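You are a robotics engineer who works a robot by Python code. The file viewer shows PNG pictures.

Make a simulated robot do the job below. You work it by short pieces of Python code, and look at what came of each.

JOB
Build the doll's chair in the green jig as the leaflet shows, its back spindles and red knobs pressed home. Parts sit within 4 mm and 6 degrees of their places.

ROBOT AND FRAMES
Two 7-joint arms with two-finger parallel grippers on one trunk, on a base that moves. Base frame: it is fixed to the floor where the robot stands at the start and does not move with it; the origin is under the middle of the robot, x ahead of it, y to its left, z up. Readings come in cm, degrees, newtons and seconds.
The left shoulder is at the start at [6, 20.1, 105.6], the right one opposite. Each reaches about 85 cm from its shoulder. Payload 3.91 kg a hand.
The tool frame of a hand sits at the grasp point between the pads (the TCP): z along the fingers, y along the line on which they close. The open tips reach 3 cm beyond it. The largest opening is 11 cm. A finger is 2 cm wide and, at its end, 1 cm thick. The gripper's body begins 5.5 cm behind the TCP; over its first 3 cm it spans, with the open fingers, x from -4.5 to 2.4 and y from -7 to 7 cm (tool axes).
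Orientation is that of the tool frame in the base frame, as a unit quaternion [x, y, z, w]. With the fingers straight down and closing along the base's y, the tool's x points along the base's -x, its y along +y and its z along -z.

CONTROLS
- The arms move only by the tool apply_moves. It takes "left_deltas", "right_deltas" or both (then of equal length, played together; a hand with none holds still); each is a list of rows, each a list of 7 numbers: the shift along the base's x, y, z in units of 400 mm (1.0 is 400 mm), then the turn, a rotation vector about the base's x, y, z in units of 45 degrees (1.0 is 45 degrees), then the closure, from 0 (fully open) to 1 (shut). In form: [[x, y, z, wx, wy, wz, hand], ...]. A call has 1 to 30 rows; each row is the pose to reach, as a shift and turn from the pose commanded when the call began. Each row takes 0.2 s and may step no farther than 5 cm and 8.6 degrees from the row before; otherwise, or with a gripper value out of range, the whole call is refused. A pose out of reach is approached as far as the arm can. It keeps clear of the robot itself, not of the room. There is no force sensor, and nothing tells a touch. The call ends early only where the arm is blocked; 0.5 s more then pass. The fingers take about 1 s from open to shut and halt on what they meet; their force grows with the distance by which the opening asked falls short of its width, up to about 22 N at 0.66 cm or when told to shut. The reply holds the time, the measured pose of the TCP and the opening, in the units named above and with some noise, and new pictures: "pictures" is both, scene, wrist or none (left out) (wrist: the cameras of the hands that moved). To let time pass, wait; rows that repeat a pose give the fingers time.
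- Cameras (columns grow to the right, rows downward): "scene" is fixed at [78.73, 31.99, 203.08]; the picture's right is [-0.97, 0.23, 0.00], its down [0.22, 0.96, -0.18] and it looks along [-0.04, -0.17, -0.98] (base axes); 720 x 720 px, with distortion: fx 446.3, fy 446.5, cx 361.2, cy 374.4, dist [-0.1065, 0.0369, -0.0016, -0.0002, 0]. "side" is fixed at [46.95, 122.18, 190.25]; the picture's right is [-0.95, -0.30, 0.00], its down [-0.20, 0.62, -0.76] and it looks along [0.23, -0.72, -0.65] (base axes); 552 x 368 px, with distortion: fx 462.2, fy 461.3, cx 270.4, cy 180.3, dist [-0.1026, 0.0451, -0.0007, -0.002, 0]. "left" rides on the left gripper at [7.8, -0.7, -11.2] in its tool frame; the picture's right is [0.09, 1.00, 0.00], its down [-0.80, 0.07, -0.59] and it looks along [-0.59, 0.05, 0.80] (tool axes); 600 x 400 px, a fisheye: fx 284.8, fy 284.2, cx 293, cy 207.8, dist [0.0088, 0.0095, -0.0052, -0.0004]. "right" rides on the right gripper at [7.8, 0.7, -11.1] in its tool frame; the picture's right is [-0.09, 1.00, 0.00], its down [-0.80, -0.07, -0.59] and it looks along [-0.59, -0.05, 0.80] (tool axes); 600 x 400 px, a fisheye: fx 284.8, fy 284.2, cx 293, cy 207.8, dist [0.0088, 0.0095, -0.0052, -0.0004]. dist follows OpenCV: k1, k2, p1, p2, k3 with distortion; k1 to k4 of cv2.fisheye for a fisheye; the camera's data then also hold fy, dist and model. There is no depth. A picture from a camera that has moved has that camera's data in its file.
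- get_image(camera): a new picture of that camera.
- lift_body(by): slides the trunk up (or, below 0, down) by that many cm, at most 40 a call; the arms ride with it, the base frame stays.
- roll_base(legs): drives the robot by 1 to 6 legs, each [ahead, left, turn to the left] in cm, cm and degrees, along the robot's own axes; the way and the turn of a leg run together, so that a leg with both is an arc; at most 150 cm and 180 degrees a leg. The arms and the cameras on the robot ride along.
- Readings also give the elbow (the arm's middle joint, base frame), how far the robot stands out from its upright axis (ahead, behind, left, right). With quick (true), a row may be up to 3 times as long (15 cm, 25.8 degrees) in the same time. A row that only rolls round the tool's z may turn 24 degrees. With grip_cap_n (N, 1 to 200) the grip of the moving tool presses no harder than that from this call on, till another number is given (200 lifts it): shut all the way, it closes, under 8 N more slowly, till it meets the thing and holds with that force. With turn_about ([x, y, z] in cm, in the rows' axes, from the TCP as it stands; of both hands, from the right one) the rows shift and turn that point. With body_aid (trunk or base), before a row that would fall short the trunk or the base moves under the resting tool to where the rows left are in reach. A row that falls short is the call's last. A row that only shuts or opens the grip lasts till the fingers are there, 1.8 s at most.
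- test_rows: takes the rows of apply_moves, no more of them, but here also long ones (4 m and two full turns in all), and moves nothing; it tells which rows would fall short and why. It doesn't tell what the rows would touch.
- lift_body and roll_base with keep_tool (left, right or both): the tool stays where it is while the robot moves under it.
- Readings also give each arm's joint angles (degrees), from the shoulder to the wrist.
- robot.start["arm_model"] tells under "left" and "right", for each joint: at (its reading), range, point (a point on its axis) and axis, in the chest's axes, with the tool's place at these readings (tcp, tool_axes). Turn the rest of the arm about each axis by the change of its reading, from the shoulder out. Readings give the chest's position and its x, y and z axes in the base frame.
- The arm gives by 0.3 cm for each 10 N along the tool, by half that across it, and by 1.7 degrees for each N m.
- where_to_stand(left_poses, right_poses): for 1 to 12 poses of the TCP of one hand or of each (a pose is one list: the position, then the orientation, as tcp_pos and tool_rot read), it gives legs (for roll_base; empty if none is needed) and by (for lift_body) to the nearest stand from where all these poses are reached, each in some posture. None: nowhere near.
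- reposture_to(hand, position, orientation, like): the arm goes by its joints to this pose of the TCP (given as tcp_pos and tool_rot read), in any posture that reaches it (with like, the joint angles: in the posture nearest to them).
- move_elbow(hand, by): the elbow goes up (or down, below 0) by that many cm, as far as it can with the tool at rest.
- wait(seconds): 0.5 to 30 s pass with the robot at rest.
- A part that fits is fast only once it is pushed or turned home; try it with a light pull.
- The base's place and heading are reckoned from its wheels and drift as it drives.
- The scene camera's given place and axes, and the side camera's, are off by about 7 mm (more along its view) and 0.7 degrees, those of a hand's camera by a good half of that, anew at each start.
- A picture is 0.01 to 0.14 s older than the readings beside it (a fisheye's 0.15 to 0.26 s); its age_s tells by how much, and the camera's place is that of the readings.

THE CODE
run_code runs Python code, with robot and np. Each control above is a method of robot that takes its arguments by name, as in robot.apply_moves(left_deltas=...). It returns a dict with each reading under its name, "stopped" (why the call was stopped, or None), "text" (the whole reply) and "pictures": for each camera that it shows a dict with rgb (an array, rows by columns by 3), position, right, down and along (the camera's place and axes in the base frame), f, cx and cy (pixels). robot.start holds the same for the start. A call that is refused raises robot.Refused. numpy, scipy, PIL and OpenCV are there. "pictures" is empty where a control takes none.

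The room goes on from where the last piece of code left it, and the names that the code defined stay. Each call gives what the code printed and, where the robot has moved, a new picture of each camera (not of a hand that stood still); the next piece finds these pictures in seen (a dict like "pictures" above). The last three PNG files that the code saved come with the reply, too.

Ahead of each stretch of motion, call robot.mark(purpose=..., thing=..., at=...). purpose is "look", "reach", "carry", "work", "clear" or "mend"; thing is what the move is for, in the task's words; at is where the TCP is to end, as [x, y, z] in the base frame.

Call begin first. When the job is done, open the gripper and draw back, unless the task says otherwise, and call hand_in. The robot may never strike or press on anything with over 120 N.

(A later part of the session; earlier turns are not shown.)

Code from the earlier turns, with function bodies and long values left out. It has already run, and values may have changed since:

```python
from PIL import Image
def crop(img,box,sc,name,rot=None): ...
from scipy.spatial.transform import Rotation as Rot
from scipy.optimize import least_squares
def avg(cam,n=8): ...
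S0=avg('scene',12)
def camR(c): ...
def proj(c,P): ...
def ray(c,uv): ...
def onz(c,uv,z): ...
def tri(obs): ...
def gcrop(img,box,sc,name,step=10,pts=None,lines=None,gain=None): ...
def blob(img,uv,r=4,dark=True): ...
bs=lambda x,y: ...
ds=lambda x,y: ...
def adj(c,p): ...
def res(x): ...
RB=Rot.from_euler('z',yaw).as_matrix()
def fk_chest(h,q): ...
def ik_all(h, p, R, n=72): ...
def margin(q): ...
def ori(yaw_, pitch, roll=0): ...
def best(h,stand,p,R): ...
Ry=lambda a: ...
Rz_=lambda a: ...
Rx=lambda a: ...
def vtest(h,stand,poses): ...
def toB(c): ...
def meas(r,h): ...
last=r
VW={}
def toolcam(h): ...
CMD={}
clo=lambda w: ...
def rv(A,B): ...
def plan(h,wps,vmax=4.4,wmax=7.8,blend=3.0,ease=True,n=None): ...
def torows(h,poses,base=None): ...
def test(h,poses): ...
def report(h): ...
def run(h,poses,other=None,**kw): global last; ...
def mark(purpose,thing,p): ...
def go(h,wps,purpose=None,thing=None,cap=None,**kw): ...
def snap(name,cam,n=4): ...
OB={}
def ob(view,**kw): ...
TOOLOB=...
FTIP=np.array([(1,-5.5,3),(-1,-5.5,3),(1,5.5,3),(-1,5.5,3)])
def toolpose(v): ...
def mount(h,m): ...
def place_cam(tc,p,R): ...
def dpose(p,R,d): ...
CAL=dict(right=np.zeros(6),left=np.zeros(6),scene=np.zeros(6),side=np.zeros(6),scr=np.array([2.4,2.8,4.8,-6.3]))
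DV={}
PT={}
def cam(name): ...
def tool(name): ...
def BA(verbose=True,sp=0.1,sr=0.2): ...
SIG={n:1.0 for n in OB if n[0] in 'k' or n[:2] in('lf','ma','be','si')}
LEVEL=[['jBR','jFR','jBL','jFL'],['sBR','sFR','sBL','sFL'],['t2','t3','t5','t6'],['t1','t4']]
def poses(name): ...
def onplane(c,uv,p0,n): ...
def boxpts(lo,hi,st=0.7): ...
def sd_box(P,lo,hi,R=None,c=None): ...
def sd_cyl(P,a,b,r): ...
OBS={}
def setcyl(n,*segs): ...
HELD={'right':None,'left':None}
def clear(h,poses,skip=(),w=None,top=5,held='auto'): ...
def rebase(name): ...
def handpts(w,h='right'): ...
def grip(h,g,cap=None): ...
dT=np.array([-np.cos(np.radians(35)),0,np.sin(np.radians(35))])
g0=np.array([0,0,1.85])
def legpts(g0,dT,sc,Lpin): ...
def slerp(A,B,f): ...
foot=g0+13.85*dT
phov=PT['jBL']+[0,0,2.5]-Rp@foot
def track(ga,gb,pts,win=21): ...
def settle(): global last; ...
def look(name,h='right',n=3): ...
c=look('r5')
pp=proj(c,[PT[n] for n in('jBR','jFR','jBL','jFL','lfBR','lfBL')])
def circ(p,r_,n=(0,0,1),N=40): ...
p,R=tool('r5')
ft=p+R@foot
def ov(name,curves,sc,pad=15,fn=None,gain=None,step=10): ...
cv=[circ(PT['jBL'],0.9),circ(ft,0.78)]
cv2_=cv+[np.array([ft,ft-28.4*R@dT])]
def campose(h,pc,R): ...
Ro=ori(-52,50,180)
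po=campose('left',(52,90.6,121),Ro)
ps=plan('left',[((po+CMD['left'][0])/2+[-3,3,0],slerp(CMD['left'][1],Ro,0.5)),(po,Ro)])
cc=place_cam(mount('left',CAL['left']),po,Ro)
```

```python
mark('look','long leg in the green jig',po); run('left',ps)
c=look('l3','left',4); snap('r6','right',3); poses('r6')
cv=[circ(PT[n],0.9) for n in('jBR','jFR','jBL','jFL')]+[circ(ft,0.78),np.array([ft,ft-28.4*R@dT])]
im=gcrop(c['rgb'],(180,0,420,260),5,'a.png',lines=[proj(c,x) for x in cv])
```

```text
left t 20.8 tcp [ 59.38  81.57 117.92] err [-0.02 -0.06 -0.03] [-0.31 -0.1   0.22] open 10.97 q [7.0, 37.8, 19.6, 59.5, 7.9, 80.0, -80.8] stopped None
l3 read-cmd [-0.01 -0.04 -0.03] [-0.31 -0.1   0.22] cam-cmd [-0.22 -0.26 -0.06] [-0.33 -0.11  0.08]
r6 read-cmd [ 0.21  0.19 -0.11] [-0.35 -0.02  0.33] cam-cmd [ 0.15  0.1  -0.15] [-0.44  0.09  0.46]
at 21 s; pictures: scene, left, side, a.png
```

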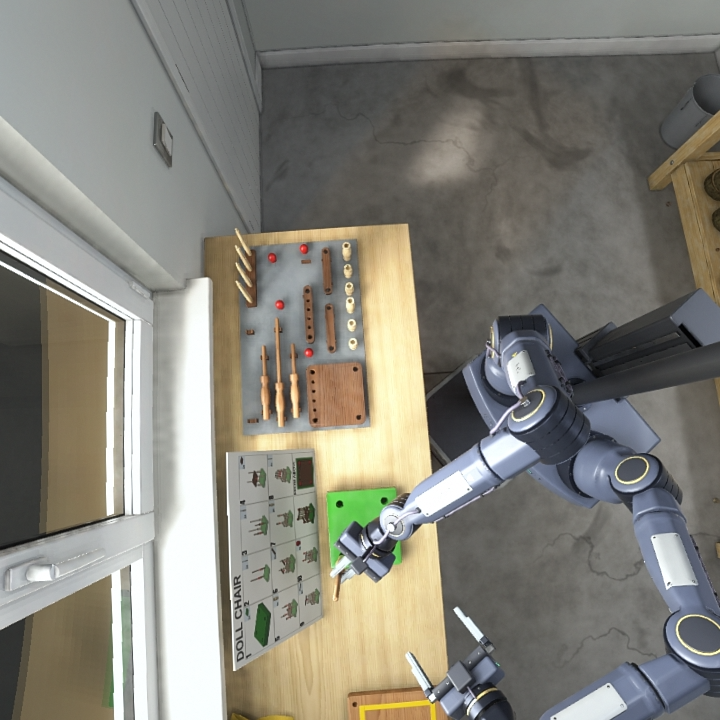

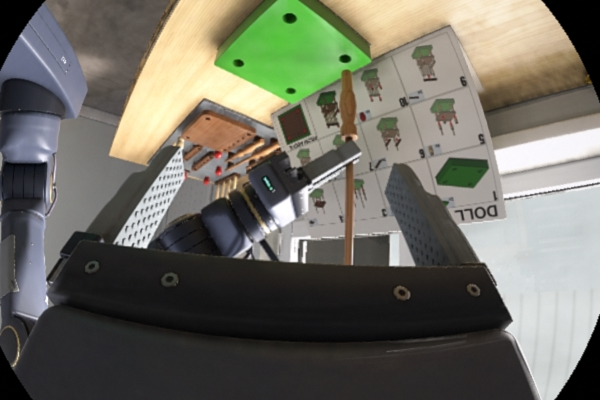

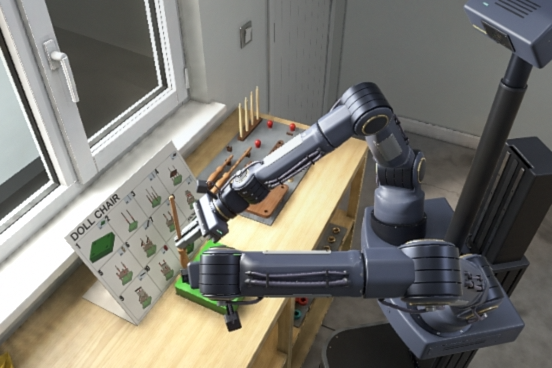

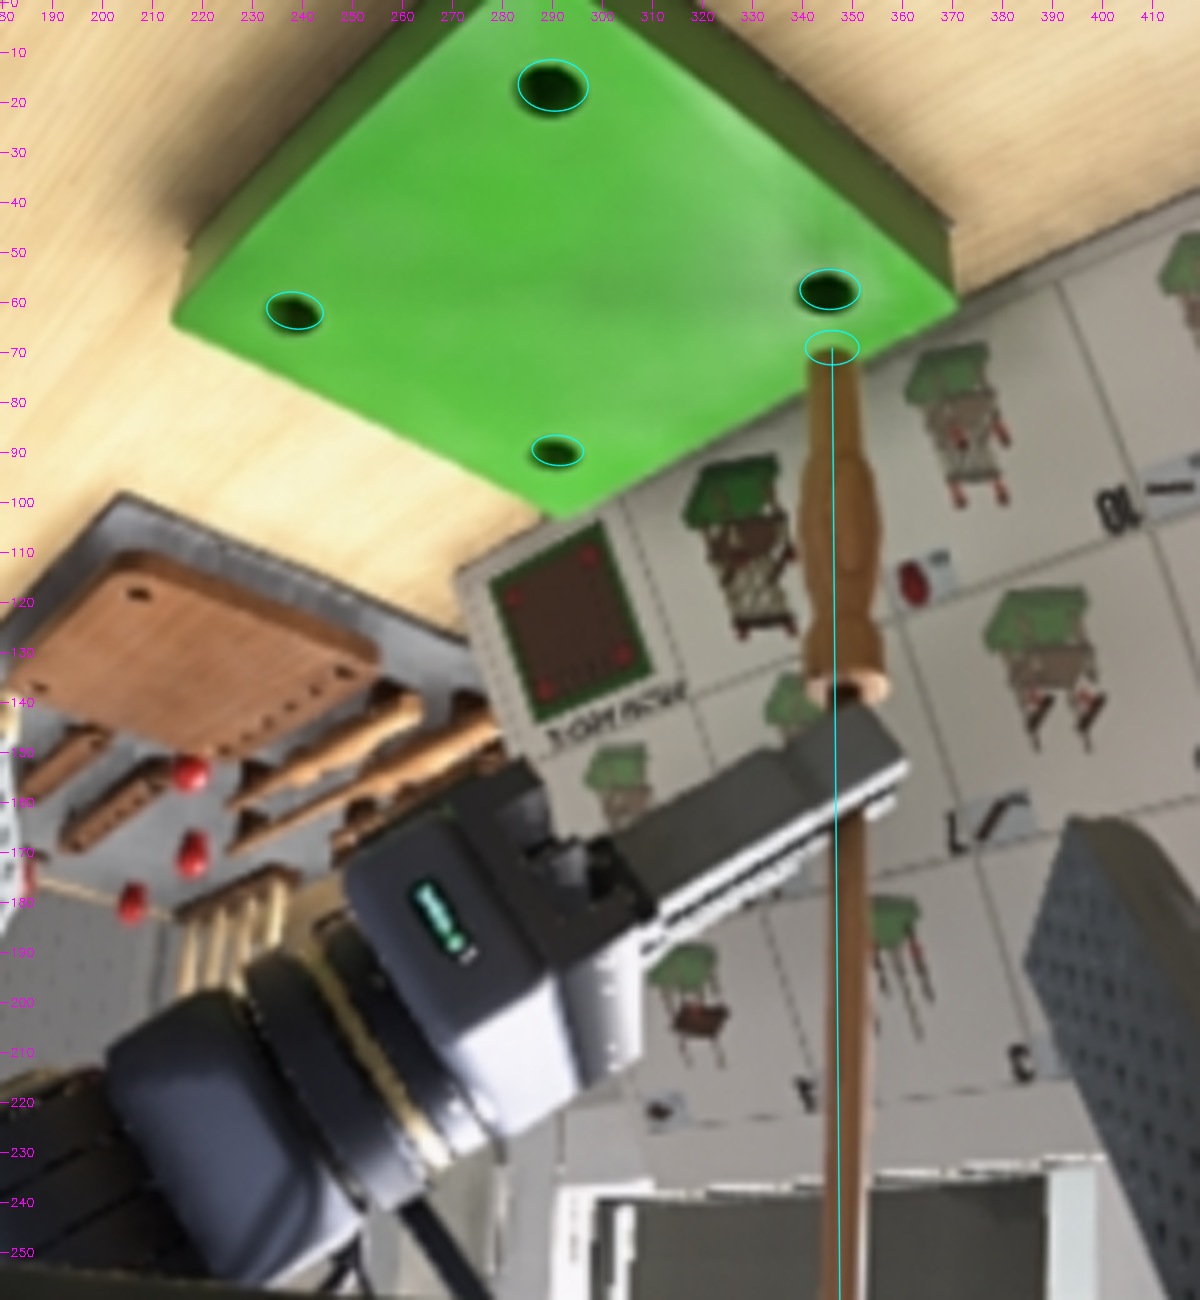

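```python
from scipy.ndimage import map_coordinates, gaussian_filter1d
def samp(img,xy):
    return np.stack([map_coordinates(img[...,k].astype(float),[xy[...,1],xy[...,0]],order=3 if False else 1,mode='nearest') for k in range(3)],-1)
def find_edges(img,uv,nn,rng=3.0,sig=2.0):
    t=np.arange(-rng-1,rng+1.01,0.25); tg=np.stack([-nn[:,1],nn[:,0]],1)
    I=np.mean([samp(img,uv[:,None,:]+o*tg[:,None,:]+t[None,:,None]*nn[:,None,:]) for o in(-0.6,0,0.6)],0)
    G=np.linalg.norm(gaussian_filter1d(I,2.0,axis=1,order=1,mode='nearest'),axis=2)*4
    Wg=G*np.exp(-t**2/(2*(rng*sig/2)**2)); Wg[:,np.abs(t)>rng]=0
    loc=np.zeros_like(G,bool); loc[:,1:-1]=(G[:,1:-1]>=G[:,:-2])&(G[:,1:-1]>=G[:,2:]); Wg*=loc
    i=np.clip(Wg.argmax(1),1,len(t)-2); k=np.arange(len(i)); a,b,c_=G[k,i-1],G[k,i],G[k,i+1]
    d=t[i]+0.25*np.clip(0.5*(a-c_)/np.minimum(a-2*b+c_,-1e-9),-1,1)
    return uv+d[:,None]*nn,np.where(Wg.max(1)>0,b,0)
def rod_sil(c,a,d,ss,rr,sides=(1,-1)):
    P=np.array(a)+np.array(ss)[:,None]*d; rr=np.broadcast_to(rr,len(P))[:,None]; w=c['position']-P; w=w-(w@d)[:,None]*d; D=np.linalg.norm(w,axis=1,keepdims=True); w/=D; n=np.cross(d,w); k=rr/D
    Q=np.vstack([P+rr*(k*w+sg*np.sqrt(1-k*k)*n) for sg in sides]); return Q,np.tile(d,(len(Q),1))
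def arc(c,p,r_,n=(0,0,1),a0=-180,a1=180,N=24):
    # angle 0 = side nearest the camera
    n=np.array(n,float); n/=np.linalg.norm(n); w=c['position']-p; w=w-(w@n)*n; w/=np.linalg.norm(w); b=np.cross(n,w); t=np.radians(np.linspace(a0,a1,N,endpoint=(a1-a0<360)))
    return p+r_*(np.cos(t)[:,None]*w+np.sin(t)[:,None]*b),-np.sin(t)[:,None]*w+np.cos(t)[:,None]*b
def cat(*a): return np.vstack([x[0] for x in a]),np.vstack([x[1] for x in a])
def fit(model,x0,sg,rngs=(4,2.5,1.5),show=None,sc=6,gmin=6,extra=None,pad=12,quiet=False):
    """model(x) -> list of (cam, (pts3d,tangents))"""
    x=np.array(x0,float); x0=x.copy(); sg=np.array(sg,float)
    for rng in rngs:
        E=[]
        for c,(P,Tn) in model(x):
            uv=proj(c,P); tg=proj(c,P+0.01*Tn)-uv; tg/=np.linalg.norm(tg,axis=1,keepdims=True); nn=np.stack([tg[:,1],-tg[:,0]],1)
            e,g_=find_edges(c['rgb'],uv,nn,rng); ins=(uv[:,0]>2)&(uv[:,1]>2)&(uv[:,0]<c['rgb'].shape[1]-3)&(uv[:,1]<c['rgb'].shape[0]-3)
            E.append((e,nn,np.clip(g_/20,0,1)*(g_>gmin)*ins))
        def res(x):
            r=[(x-x0)/sg]
            for (c,(P,_)),(e,nn,w) in zip(model(x),E): r.append(((proj(c,P)-e)*nn).sum(1)*w/0.5)
            if extra: r.append(extra(x))
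            return np.concatenate(r)
        so=least_squares(res,x,loss='cauchy',f_scale=1.5,x_scale=sg); x=so.x
    sd=np.sqrt(np.diag(np.linalg.pinv(so.jac.T@so.jac)))
    out=[];ims=[]
    for (c,(P,_)),(e,nn,w) in zip(model(x),E):
        uv=proj(c,P); d=((uv-e)*nn).sum(1)[w>0]; out.append((int((w>0).sum()),round(float(np.median(np.abs(d))),2) if len(d) else None))
        if show:
            A=np.clip(uv,0,np.array(c['rgb'].shape[1::-1])); box=(A[:,0].min()-pad,A[:,1].min()-pad,A[:,0].max()+pad,A[:,1].max()+pad); s_=min(sc,1100/(box[3]-box[1]),1100/(box[2]-box[0])); s_=max(1,int(s_))
            ims.append(gcrop(c['rgb'],box,s_,None,pts=uv))
    if show: tile(ims,show)
    if not quiet: print('fit',x.round(3),'sd',sd.round(3),out)
    return x
def tile(ims,fn):
    H=max(i.shape[0] for i in ims); Image.fromarray(np.hstack([np.pad(i,((0,H-i.shape[0]),(0,6),(0,0))) for i in ims])).save(fn)
def unit(v): v=np.array(v,float); return v/np.linalg.norm(v)
def fit_hole(c,p,r_=0.92,**kw):
    x=fit(lambda x:[(c,arc(c,p+[x[0],x[1],0],x[2]))],[0,0,r_],[1,1,.2],quiet=True,**kw); return proj(c,p+[x[0],x[1],0])[0],x
for v,ns in(('l3',('jBR','jFR','jBL','jFL')),('r1',('jBR','jFR','jBL','jFL')),('l1',('jBR','jFR'))):
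    for n in ns:
        uv,x=fit_hole(cam(v),PT[n],rngs=(2.5,1.5,1.5)); print(v,n,uv,x,OB[n].get(v)); OB[n][v]=uv
ob('l3',sFL=blob(VW['l3']['rgb'],(207.3,118.3),3),matFL=(204.5,97.8),lfBR=(270,113.3),lfBL=(452.5,25))
ob('r5',jBL=(301.8,240.7),lfBL=(249.7,144.5))
for n in ('lfBL',): del OB[n]['l3']
VW['r2']['loose']=True
BA(sp=0.15,sr=0.25)
print({n:PT[n] for n in('jBR','jFR','jBL','jFL','cL3','cL2','cL4')})
```

```text
l3 jBR [290.2   90.57] [ 0.08 -0.32  0.85] None
l3 jFR [237.98  62.76] [ 0.08 -0.28  0.86] None
l3 jBL [344.6   58.47] [ 0.09 -0.25  0.89] None
l3 jFL [289.24  17.96] [ 0.07 -0.25  0.89] None
r1 jBR [271.56 198.05] [-0.   -0.01  0.8 ] [271.61 198.11]
r1 jFR [300.84 153.9 ] [0.01 0.01 0.8 ] [300.87 153.8 ]
r1 jBL [324.48 222.71] [ 0.   -0.    0.78] [324.47 222.74]
r1 jFL [356.42 184.21] [0.   0.02 0.8 ] [356.38 184.12]
l1 jBR [105.32 172.  ] [ 0.03 -0.02  0.84] [105.37 172.08]
l1 jFR [123.48 128.18] [0.02 0.   0.87] [123.52 128.09]
left tips [ 0.88 -0.56  0.78  1.52  0.05 -1.2  -0.73  1.37] screws [-0.11 -0.02  0.03  0.05  0.06 -0.04 -0.1  -0.02]
right tips [-0.04 -1.21  0.96  0.81  0.12 -0.59 -0.32  0.05] screws [-0.08 -0.03  0.05  0.1   0.02 -0.03 -0.1  -0.  ]
D0 30 rms 0.34  {'lfBL': [1.3, 0.7], 'sill': [1.1, 0.1]}
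S0 34 rms 0.21  {}
l1 8 rms 0.18 [ 0.02 -0.02 -0.02 -0.1   0.02 -0.02] {}
l3 7 rms 0.26 [-0.02  0.14 -0.    0.05  0.02  0.04] {}
r1 19 rms 0.12 [ 0.04  0.07  0.09 -0.05 -0.12 -0.03] {}
r2 8 rms 0.07 [ 0.01  0.   -0.08  0.06  0.04  0.04] {}
r5 2 rms 0.80 [-0.04 -0.23  0.04 -0.04 -0.02 -0.04] {'lfBL': [-0.3, -1.5]}
{'right': array([-0.13, -0.13,  0.35, -0.1 , -0.23, -0.11]), 'left': array([-0.88,  0.39,  1.31, -0.07, -0.11, -0.14]), 'scene': array([-0.36,  1.21, -2.02,  0.66,  0.22,  0.36]), 'side': array([-0.97, -0.77, -0.27,  0.24,  0.15, -0.26]), 'scr': array([ 2.38,  2.44,  4.45, -6.39])}
{'jBR': array([77.77, 58.51, 89.94]), 'jFR': array([66.83, 58.4 , 89.94]), 'jBL': array([77.63, 70.88, 89.94]), 'jFL': array([66.69, 70.73, 89.94]), 'cL3': array([91.6 , 27.6 , 89.05]), 'cL2': array([95.28, 25.73, 89.06]), 'cL4': array([87.8 , 25.63, 89.05])}
at 21 s; pictures: none, as the robot has not moved
```

```python
def shift(c,d): c=dict(c); c['position']=c['position']+np.array(d); return c
def axis(x): return unit([np.radians(x[0]),np.radians(x[1]),1])
cl=cam('l3'); cr=cam('r6'); H=PT['jBL']
def model(x):
    f=x[:3]; d=axis(x[3:5]); c2=shift(cr,[x[8],x[9],0]); col=f+11.35*d
    return [(cl,cat(rod_sil(cl,f,d,np.linspace(1,3,8),x[5]),rod_sil(cl,f,d,np.linspace(16.5,27,20),x[6]),arc(cl,col,x[7],d,-100,100,12),arc(cl,H,0.88,N=20))),
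            (c2,cat(rod_sil(c2,f,d,np.linspace(16.5,24,14),x[6]),arc(c2,col,x[7],d,-25,25,5),arc(c2,H,0.88,(0,0,1),-85,10,10),arc(c2,f+0.3*d,x[5],d,-70,0,6)))]
x=fit(model,[ft[0]+.1,ft[1]+.1,92.5,0.5,0.5,0.75,0.5,1.05,0,0],[.5,.5,.4,2,2,.1,.1,.1,.3,.3],show='a.png',sc=7)
print(x[:3]-H)
ov('l3',[circ(x[:3],0.55),circ(H,0.88),circ(x[:3]+[0,0,.3],0.75)],20,fn='b.png',pad=8,step=5)
```

```text
fit [77.7  70.93 92.37  0.09  0.34  0.71  0.49  1.06 -0.16 -0.06] sd [0.04 0.03 0.05 0.07 0.07 0.02 0.   0.03 0.02 0.03] [(88, 0.24), (46, 0.12)]
[0.06 0.05 2.43]
at 21 s; pictures: a.png, b.png
```

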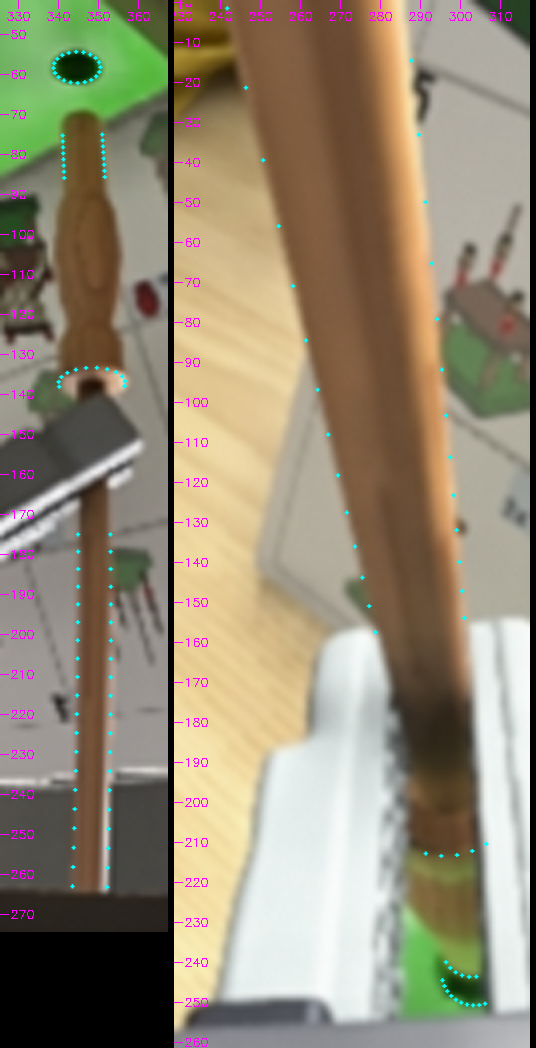

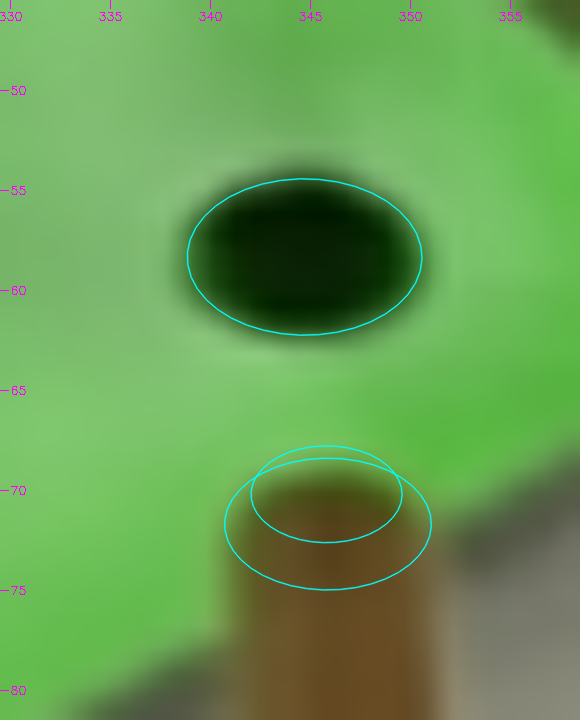

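```python
def rot_to(d):
    d=unit(d); a=np.cross(d,[0,0,1.]); return Rot.from_rotvec(a/max(np.linalg.norm(a),1e-12)*np.arcsin(np.linalg.norm(a))).as_matrix()
def corr(h,pt_now,pt_goal,dR=np.eye(3)):
    """commanded pose that takes a held point from where it is seen to the goal, turning by dR"""
    p,R=CMD[h][:2]; return np.array(pt_goal)+dR@(p-np.array(pt_now)),dR@R
f=x[:3]; dR=rot_to(axis(x[3:5]))
a1=corr('right',f,H+[0,0,0.6],dR); a2=corr('right',f,H+[0,0,-2.4],dR)
ps=plan('right',[a1,a2],vmax=1.0,blend=0.3); mark('carry','long leg',a2[0]); run('right',ps)
c=look('l4','left'); snap('r7','right'); poses('r7')
DV['l4']=DV['l3'].copy()
def same(new,old):
    # the left hand has not moved: keep the pose found before
    p,R=tool(old); p0,R0_=toolpose(VW[new]); DV[new]=np.r_[p-p0,rv(R,R0_)]; return cam(new)
cl=same('l4','l3')
f2=H+[0,0,-2.4]
ov('l4',[circ(H,0.88),circ(f2+[0,0,11.35],1.06),np.array([f2,f2+[0,0,28.4]])],5,fn='a.png',pad=30)
```

```text
right t 22.8 tcp [ 76.57  69.69 102.25] err [ 0.08  0.06 -0.24] [-0.17  0.04  0.43] open 0.91 q [-51.4, 61.9, -58.1, 96.1, -48.8, -20.4, -108.0] stopped None
l4 read-cmd [-0.03 -0.03 -0.04] [-0.31 -0.1   0.22] cam-cmd [-0.25 -0.24 -0.06] [-0.35 -0.12  0.08]
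r7 read-cmd [ 0.1   0.06 -0.24] [-0.26  0.11  0.54] cam-cmd [ 0.03 -0.   -0.44] [-0.29  0.31  0.51]
at 23 s; pictures: scene, right, side, a.png
```

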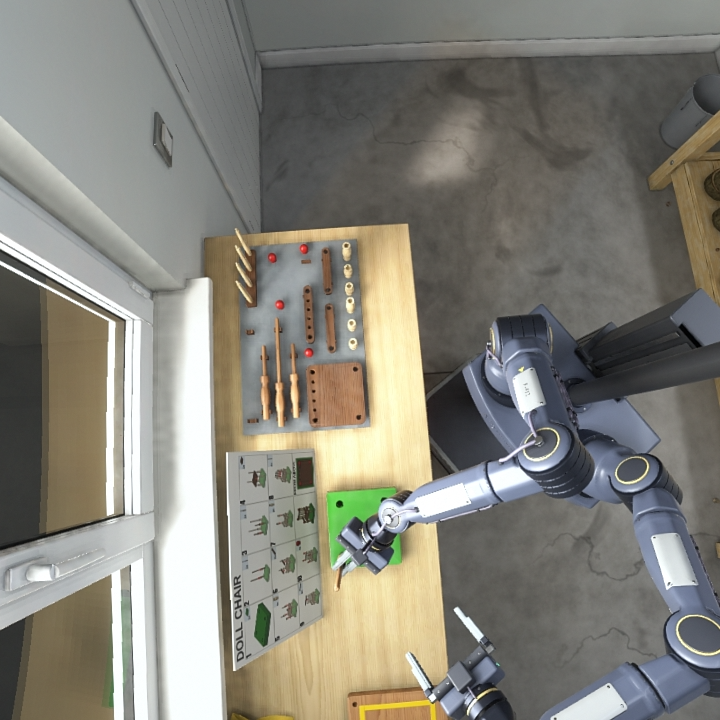

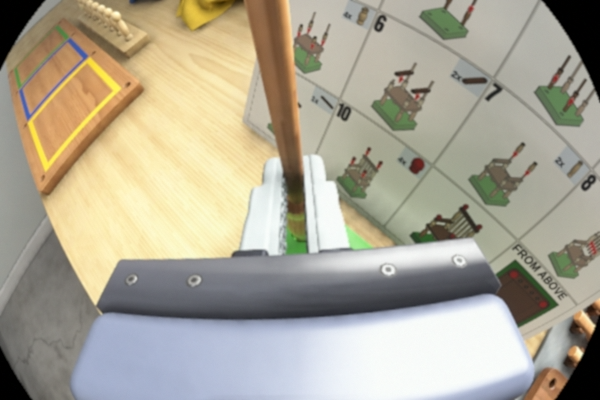

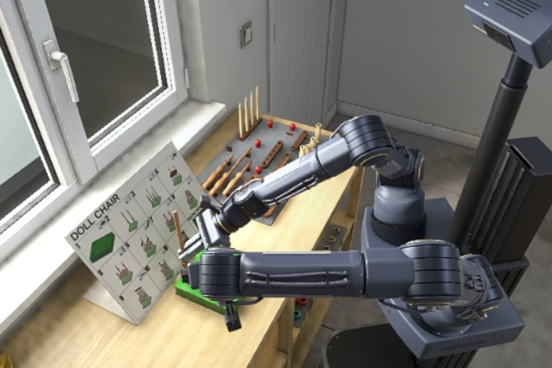

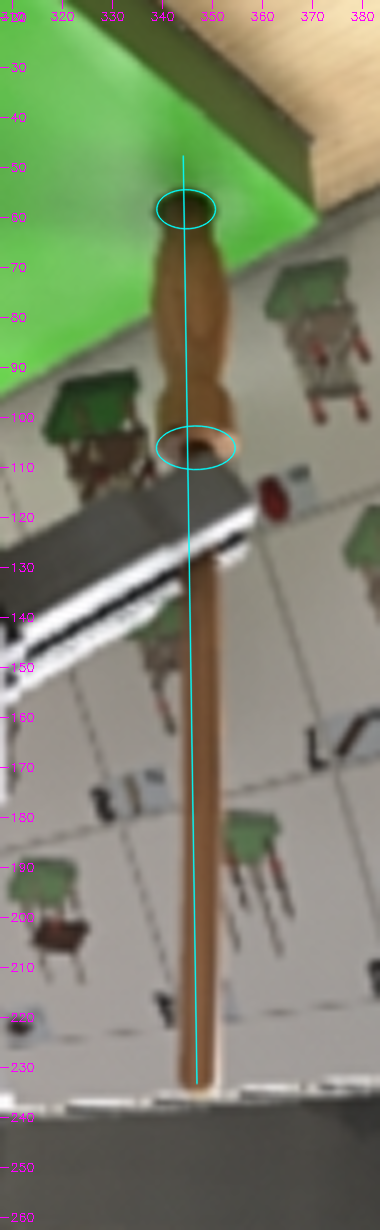

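```python
print(last['right_elbow']@RB if False else np.array(last['right_elbow'])@RB)
mark('clear','long leg',CMD['right'][0]); grip('right',clo(2.3))
look('l5','left'); snap('r8','right')
cl=same('l5','l3')
tile([gcrop(VW[v]['rgb'],(320,40,375,245),5,None) for v in('l4','l5')],'a.png')
```

```text
[ 41.66  48.88 133.34]
right t 24.2 tcp [ 76.7   69.63 102.36] err [ 0.22 -0.01 -0.13] [-0.26 -0.    0.38] open 2.27 q [-51.4, 61.9, -58.2, 96.1, -48.8, -20.3, -108.0] stopped None
l5 read-cmd [-0.02 -0.04 -0.04] [-0.31 -0.1   0.22] cam-cmd [-0.23 -0.25 -0.06] [-0.34 -0.11  0.08]
at 25 s; pictures: scene, right, side, a.png
```

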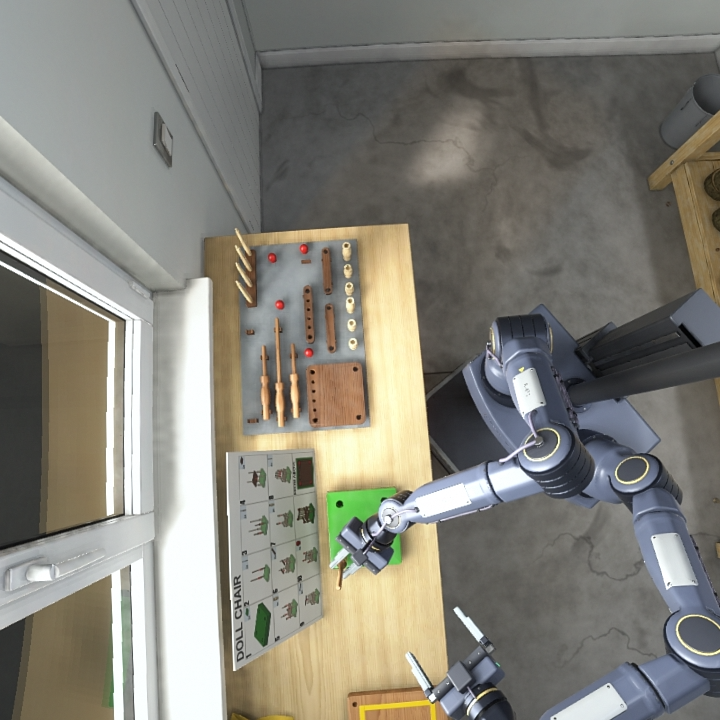

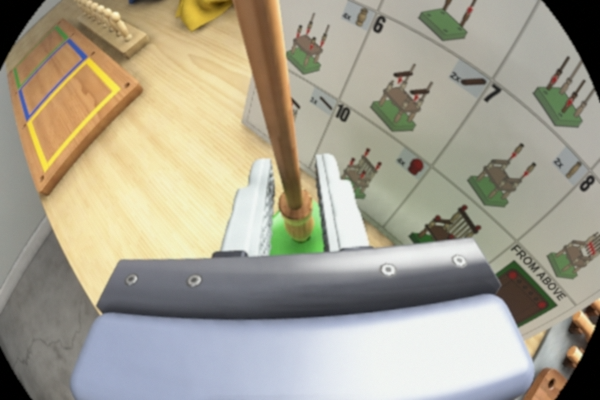

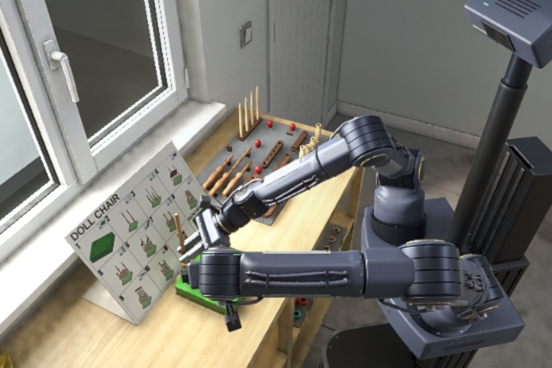

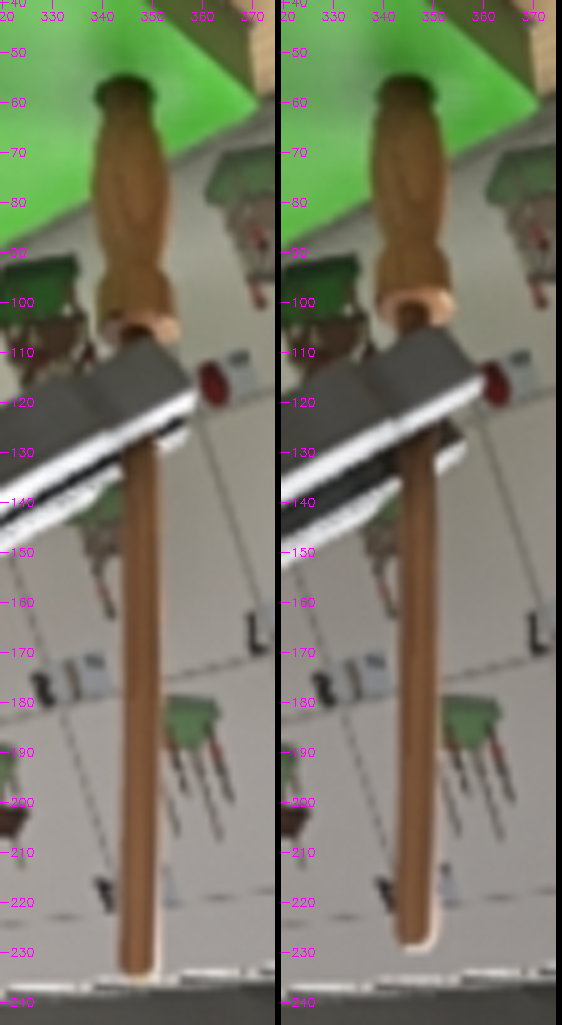

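```python
HELD['right']=None
def stand_leg(n,Lpin):
    H=PT[n]; setcyl('leg'+n,(H,H+[0,0,8.3],1.15),(H,H+[0,0,8.3+Lpin],0.55))
stand_leg('jBL',17.05)
CMD['right'][0]=CMD['right'][0]+[0.08,0.08,-0.17]; CMD['right'][1]=Rot.from_rotvec(np.radians([-0.27,0,0.4])).as_matrix()@CMD['right'][1]
dl=unit([-0.008,1,0]); YB=0.46
def legpose(n,sc,tilt=0):
    R=Rz_(YB)@Ry(-tilt)@ori(90,55,180); return PT['c'+n]-sc*dl-R[:,2]*1.85,R
pg,Rg=legpose('L3',2.5)
p0,R0g=CMD['right'][:2]; back=-unit(R0g[:,2]*[1,1,0])
ph=pg+[0,0,4]
w1=[(p0+4.5*back+[0,0,1],R0g),((76,48,108),slerp(R0g,Rg,0.45)),(ph+[-2,2,5],slerp(R0g,Rg,0.95)),(ph,Rg)]
ps=plan('right',w1,blend=2.5); clear('right',ps); print(test('right',ps))
def runm(h,ps,k,m1,m2,**kw):
    mark(*m1,ps[k-1][0]); ok=run(h,ps[:k],**kw)
    if ok: mark(*m2,ps[-1][0]); ok=run(h,ps[k:],**kw)
    return ok
mark('reach','long leg',ph); run('right',ps)
c=look('r9')
cv=[circ(PT['c'+n],1.06,dl) for n in('L2','L3','L4')]+[circ(PT[n],0.7) for n in('sBR','sBL','sFL')]
ov('r9',cv,3,fn='a.png',pad=40)
```

```text
clear: [(('finger', 'legjBL'), np.float64(0.54), 0), (('finger', 'L2'), np.float64(1.9), 21), (('finger', 'L4'), np.float64(1.97), 21), (('finger', 'L3'), np.float64(2.25), 21), (('finger', 'mat'), np.float64(4.84), 21)] rows 22
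every row is in reach
right t 29.9 tcp [91.75 23.87 94.6 ] err [ 0.12 -0.17  0.03] [-0.16  0.02  0.16] open 2.27 q [46.2, 46.2, -0.7, 58.6, 22.2, 69.8, -111.7] stopped None
r9 read-cmd [ 0.21 -0.12  0.04] [-0.2   0.2   0.14] cam-cmd [0.07 0.11 0.03] [0.02 0.15 0.14]
at 30 s; pictures: scene, right, side, a.png
```

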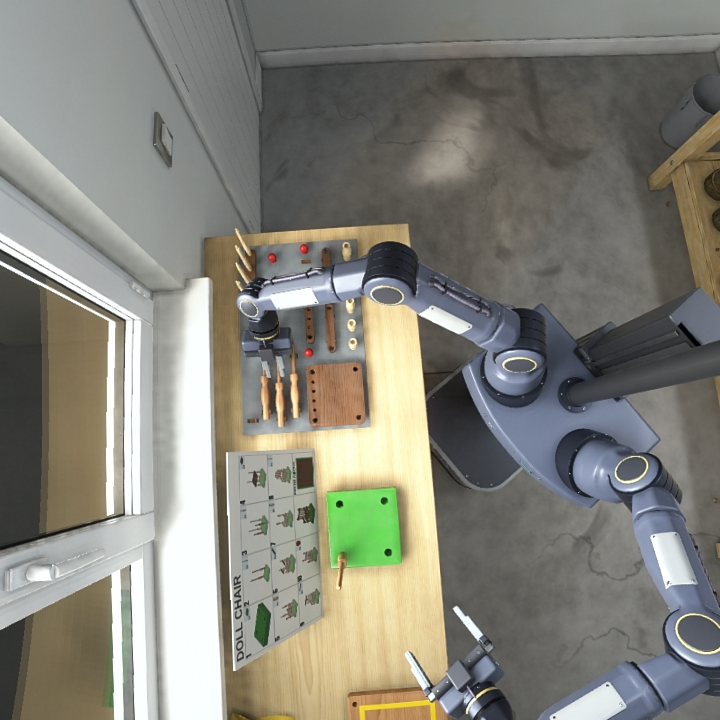

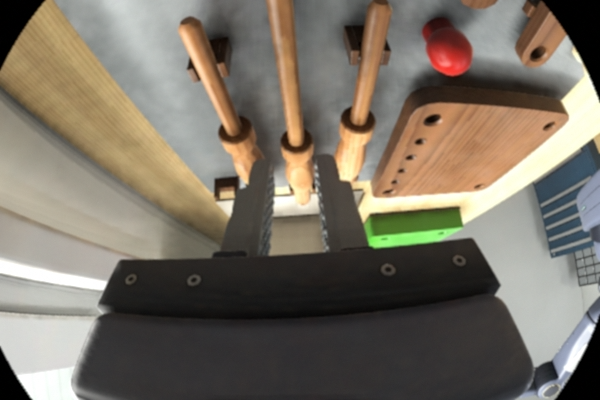

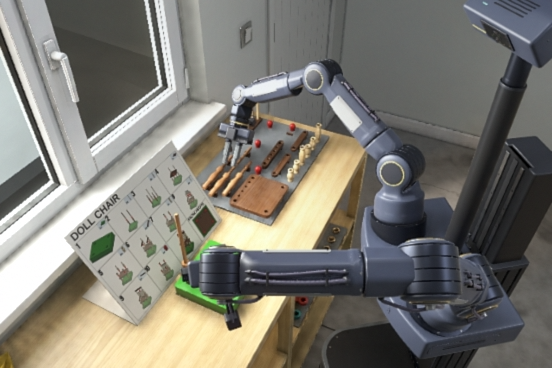

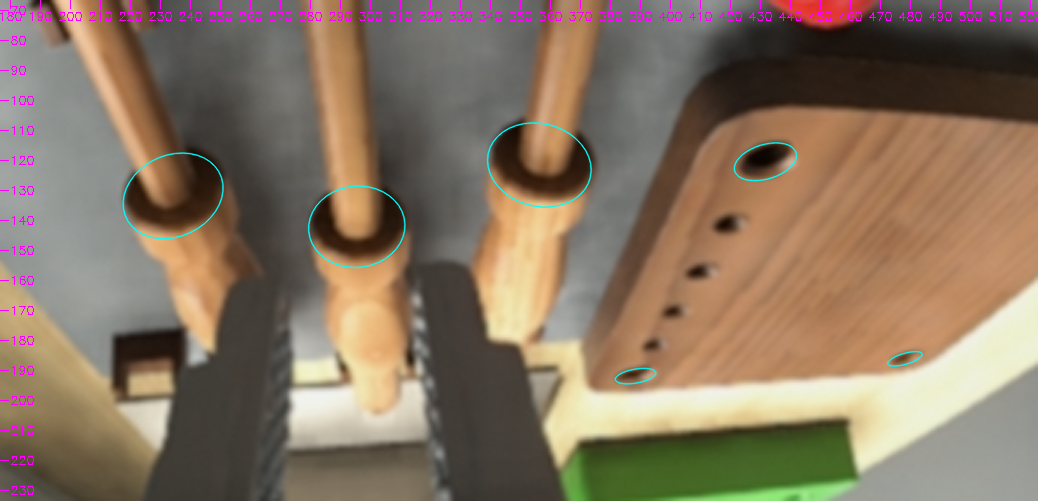

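```python
def BA(verbose=True,sp=0.12,sr=0.2):
    pn=[n for n in OB if len(OB[n])>=2]; vn=sorted({v for n in pn for v in OB[n]}); hv=[v for v in vn if VW[v]['cam'] in('left','right')]
    for n in pn:
        if n not in PT: PT[n]=tri([(cam(v),uv) for v,uv in OB[n].items()])[0]
    TP={v:toolpose(VW[v]) for v in hv}
    idx={v:[i for i,n in enumerate(pn) if v in OB[n]] for v in vn}; uvs={v:np.array([OB[pn[i]][v] for i in idx[v]]) for v in vn}
    wt={v:np.array([1/SIG.get(pn[i],0.4) for i in idx[v]])[:,None] for v in vn}
    ck=['right','left','scene','side']; n0=28+6*len(hv)
    x0=np.r_[np.concatenate([CAL[k] for k in ck]),CAL['scr'],np.concatenate([DV.get(v,np.zeros(6)) for v in hv]),np.concatenate([PT[n] for n in pn])]
    sg=np.array(([.5,.4,.7]+[.4]*3)*2+([1.2]*3+[.7]*3)*2); sv=np.concatenate([np.array([sp]*3+[sr]*3)*(3 if VW[v].get('loose') else 1) for v in hv])
    lv=[[pn.index(n) for n in grp if n in pn] for grp in LEVEL]
    def res(x,show=False):
        C={k:x[6*i:6*i+6] for i,k in enumerate(ck)}; P=x[n0:].reshape(-1,3); r=[x[:24]/sg,x[28:n0]/sv]
        MT={h:mount(h,C[h]) for h in('left','right')}; a,y1,y2,z=x[24:28]
        for h in MT:
            e=proj(MT[h],FTIP)-TOOLOB[h]['f']; e2=proj(MT[h],[(a,-y2,z),(a,-y1,z),(a,y1,z),(a,y2,z)])-TOOLOB[h]['s']; r+=[e.ravel()/1.0,e2.ravel()/0.4]
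        r.append([(a-2.4)/0.1])
        for v in vn:
            k=VW[v]['cam']
            if v in hv: j=28+6*hv.index(v); c=place_cam(MT[k],*dpose(*TP[v],x[j:j+6]))
            else: c=adj(VW[v],C[k])
            e=proj(c,P[idx[v]])-uvs[v]; r.append((e*wt[v]).ravel())
            if show: print(v,len(e),'rms %.2f'%np.sqrt((e**2).mean()),x[j:j+6] if v in hv else '',{pn[i]:e_.round(1).tolist() for i,e_ in zip(idx[v],e) if np.abs(e_).max()>1.0})
        for g_ in lv:
            if g_: z=P[g_,2]; r.append((z-z.mean())/0.02)
        return np.concatenate(r)
    sol=least_squares(res,x0,loss='soft_l1',f_scale=2,max_nfev=12); x=sol.x
    for i,k in enumerate(ck): CAL[k]=x[6*i:6*i+6]
    CAL['scr']=x[24:28]
    for i,v in enumerate(hv): DV[v]=x[28+6*i:34+6*i]
    for n,p in zip(pn,x[n0:].reshape(-1,3)): PT[n]=p
    if verbose: res(x,True); print(CAL)
def fit_disc(c,p,r_,n,a=(-180,180),show=None,rngs=(5,3,1.5)):
    n=unit(n); e1=unit(np.cross(n,[0.3,0.2,1.] if abs(n[2])<.9 else [0,1,0])); e2=np.cross(n,e1)
    x=fit(lambda x:[(c,arc(c,p+x[0]*e1+x[1]*e2,x[2],n,a[0],a[1],28))],[0,0,r_],[1,1,.05],quiet=True,rngs=rngs,show=show); q=p+x[0]*e1+x[1]*e2
    return proj(c,q)[0],q,x[2]
c=cam('r9')
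for n in('L2','L3','L4'):
    uv,q,r_=fit_disc(c,PT['c'+n]-[0,0,.2],1.03,dl,(-135,135)); print(n,uv,q,r_); OB['c'+n]['r9']=uv
gcrop(c['rgb'],(370,0,600,250),5,'a.png')
gcrop(c['rgb'],(170,0,400,200),5,'b.png',pts=[OB['c'+n]['r9'] for n in('L2','L3','L4')])
```

```text
L2 [234.56 129.18] [95.25 25.73 88.9 ] 1.0486089386747788
L3 [296.11 139.63] [91.55 27.6  88.9 ] 1.0180558166181504
L4 [357.7  119.09] [87.7  25.63 88.91] 1.0461647587956626
at 30 s; pictures: a.png, b.png
```

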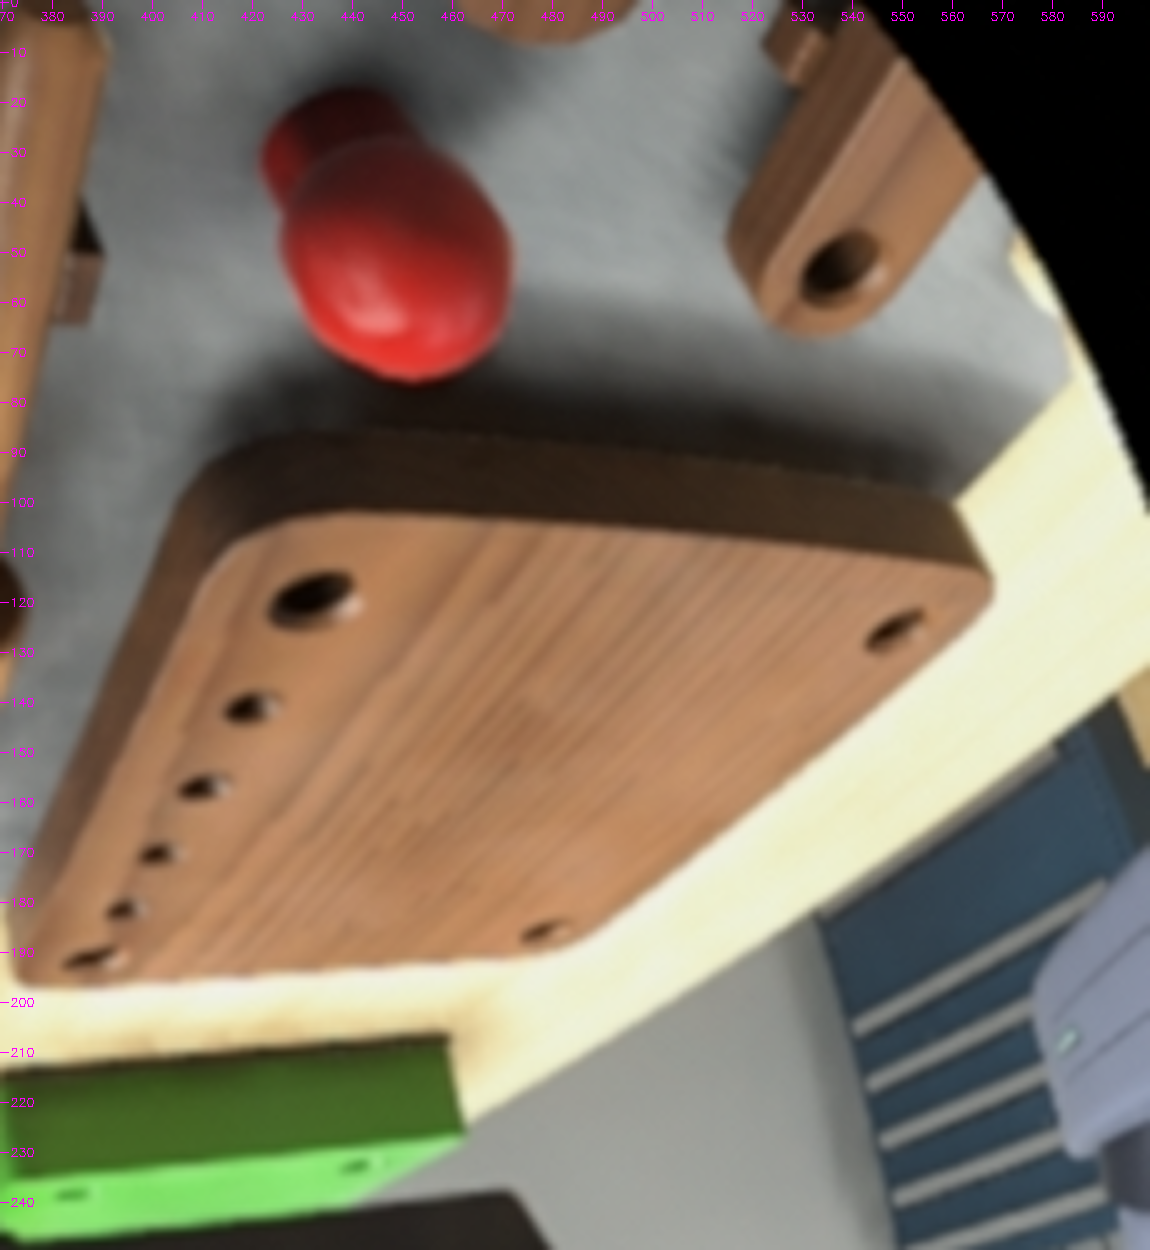

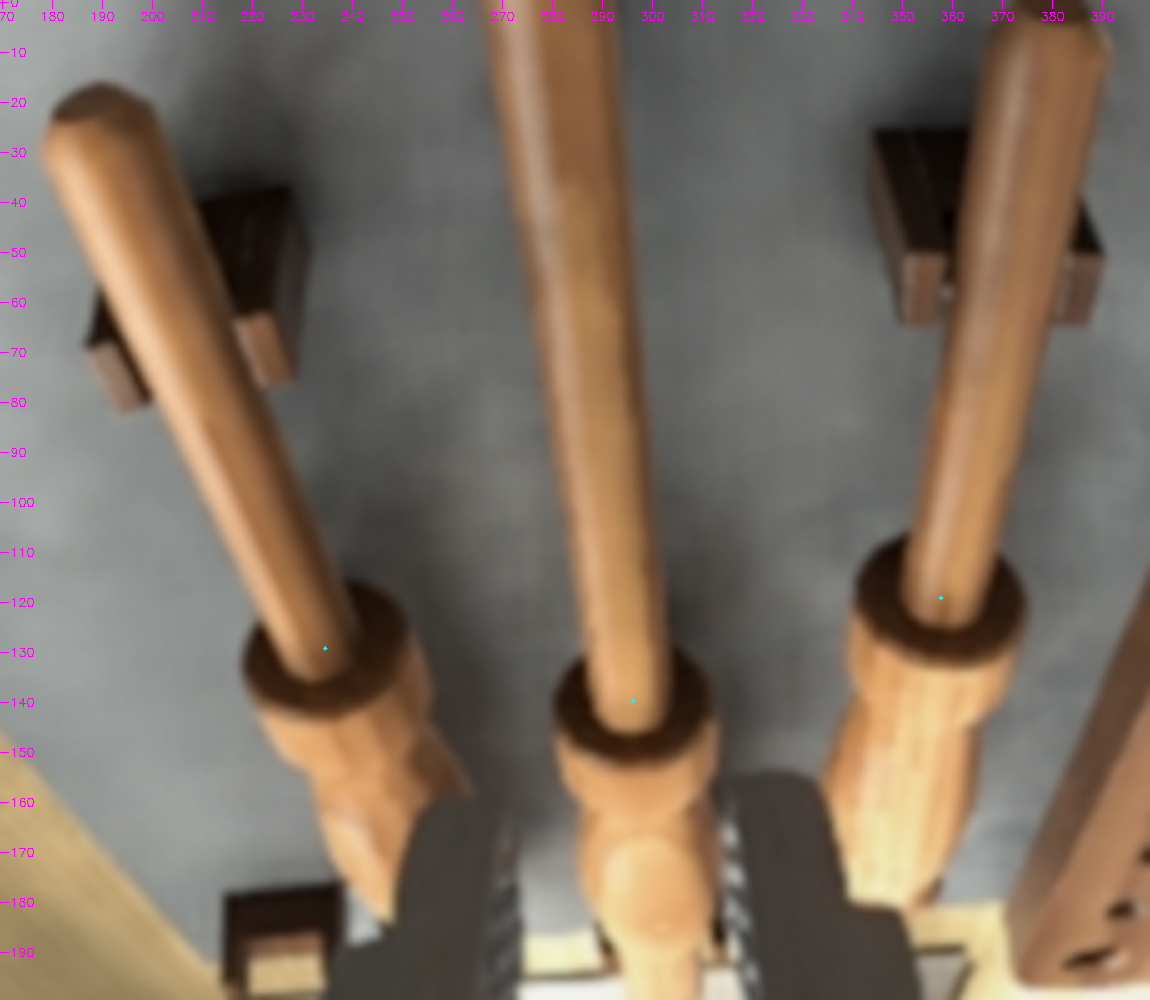

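```python
ob('r9',sBR=(432.6,119.8),sFR=(548.8,125.9),sBL=(388.3,191.4),sFL=(478.8,186.1),a2L=(538.6,53.4),jBR=(384.8,238.6),jFR=(441.5,232.7))
ob('S0',a2L=blob(S0['rgb'],(330.8,347.8),4),a2R=blob(S0['rgb'],(328.4,307.5),4),a1L=blob(S0['rgb'],(327.3,289.7),4),a1R=blob(S0['rgb'],(325.2,251.2),4),rR=blob(S0['rgb'],(307,290.7),4),rL=blob(S0['rgb'],(309.3,336.6),4))
im=VW['r1']['rgb']
ob('r1',a2L=(97,110),a2R=(57.8,92),a1L=(42.3,85.4),a1R=(12,71.3),rR=(38.6,108.6),rL=(80.6,127.2))
ob('D0',a2L=(273.7,172.4),a2R=(287,154.5),a1L=(292.9,147.6),a1R=(304.5,131.7),rR=(279.1,142.2),rL=(264,162.8))
LEVEL+= [['a2L','a2R','a1L','a1R'],['rR','rL']]
BA(); print({n:PT[n] for n in('cL3','cL2','cL4','tL3','sBR','sFR','sBL','sFL','a2L','a2R','a1L','a1R','rR','rL','jBR','jFR','jBL','jFL')})
rebase('r9')
pg,Rg=legpose('L3',2.5); print(pg-CMD['right'][0])
ps=plan('right',[(pg+[0,0,2.2],Rg),(pg,Rg)],vmax=2.0,blend=0.8); clear('right',ps)
```

```text
D0 36 rms 0.34  {'lfBL': [1.5, 0.7]}
S0 40 rms 0.24  {}
l1 8 rms 0.21 [ 0.01 -0.02 -0.   -0.07  0.   -0.06] {}
l3 7 rms 0.27 [-0.    0.12 -0.    0.06  0.01  0.02] {}
r1 25 rms 0.18 [ 0.01  0.    0.08 -0.03 -0.13 -0.1 ] {}
r2 8 rms 0.13 [-0.02 -0.03 -0.2   0.09  0.22 -0.08] {}
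r5 2 rms 0.84 [-0.02 -0.22  0.02 -0.07 -0.01 -0.03] {'lfBL': [-0.3, -1.6]}
r9 10 rms 0.12 [ 0.01  0.1  -0.03  0.01 -0.04  0.15] {}
{'right': array([-0.13, -0.14,  0.36, -0.12, -0.28, -0.15]), 'left': array([-0.88,  0.4 ,  1.32, -0.06, -0.1 , -0.11]), 'scene': array([-0.19,  1.48, -1.95,  0.5 ,  0.32,  0.3 ]), 'side': array([-0.79, -0.81, -0.07,  0.31,  0.22, -0.34]), 'scr': array([ 2.39,  2.44,  4.44, -6.39])}
{'cL3': array([91.56, 27.54, 88.99]), 'cL2': array([95.22, 25.67, 88.99]), 'cL4': array([87.75, 25.58, 88.99]), 'tL3': array([91.64, 10.42, 88.99]), 'sBR': array([82.9 , 25.35, 89.23]), 'sFR': array([71.94, 25.24, 89.23]), 'sBL': array([82.74, 37.66, 89.22]), 'sFL': array([71.78, 37.58, 89.23]), 'a2L': array([77.81, 19.23, 88.53]), 'a2R': array([77.97,  8.35, 88.53]), 'a1L': array([78.  ,  3.45, 88.53]), 'a1R': array([78.03, -7.57, 88.53]), 'rR': array([83.49,  3.4 , 88.81]), 'rL': array([83.13, 16.1 , 88.8 ]), 'jBR': array([77.78, 58.48, 89.93]), 'jFR': array([66.84, 58.38, 89.93]), 'jBL': array([77.65, 70.86, 89.93]), 'jFL': array([66.7 , 70.71, 89.93])}
[-0.2  -0.15 -4.07]
clear: [(('finger', 'L2'), np.float64(0.4), 2), (('finger', 'L4'), np.float64(0.47), 3), (('finger', 'L3'), np.float64(0.61), 2), (('finger', 'mat'), np.float64(0.78), 3), (('finger', 'bench'), np.float64(1.18), 3)] rows 4
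at 30 s; pictures: none, as the robot has not moved
```

```python
mark('reach','long leg',pg); run('right',ps); grip('right',1.0)
def carry_leg(n,hole,Lpin,sc,hd,run_=True):
    HELD['right']=legpts(g0,dT,sc,Lpin); OBS.pop(n,None)
    Rp=ori(hd,35); foot=g0+(sc+11.35)*dT; phov=PT[hole]+[0,0,1.5]-Rp@foot
    p0,R0g=CMD['right'][:2]; upv=np.array([0,0,1.])
    wps=[(p0+4*upv,R0g),(p0+[-5,2,13],slerp(R0g,Rp,0.12)),((p0+phov)/2*[1,1,0]+[-7,-3,112],slerp(R0g,Rp,0.65)),(phov+[-1.5,-2,3.5],Rp),(phov,Rp)]
    ps=plan('right',wps,blend=2.5); clear('right',ps[1:],w=1.0,top=6); t=test('right',ps); print(t)
    return ps,foot,t
if 0.8<last['right_opening']<1.1: ps,foot,t=carry_leg('L3','jBR',17.05,2.5,20)
```

```text
right t 32.4 tcp [91.49 23.85 90.7 ] err [-0.1  -0.12  0.19] [-0.26  0.01 -0.09] open 2.27 q [47.6, 49.6, -0.1, 59.3, 22.6, 66.1, -114.1] stopped None
right t 33.2 tcp [91.52 23.86 90.68] err [-0.07 -0.12  0.17] [-0.1   0.2  -0.12] open 0.86 q [47.6, 49.8, -0.1, 59.1, 22.6, 66.2, -114.0] stopped None
clear: [(('finger', 'L4'), np.float64(1.23), 0), (('held', 'jig'), np.float64(1.43), 19), (('held', 'L4'), np.float64(1.79), 0), (('finger', 'L2'), np.float64(2.01), 0), (('held', 'L2'), np.float64(2.88), 0), (('held', 'k3'), np.float64(2.97), 0)] rows 20
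every row is in reach
at 33 s; pictures: scene, right, side
```

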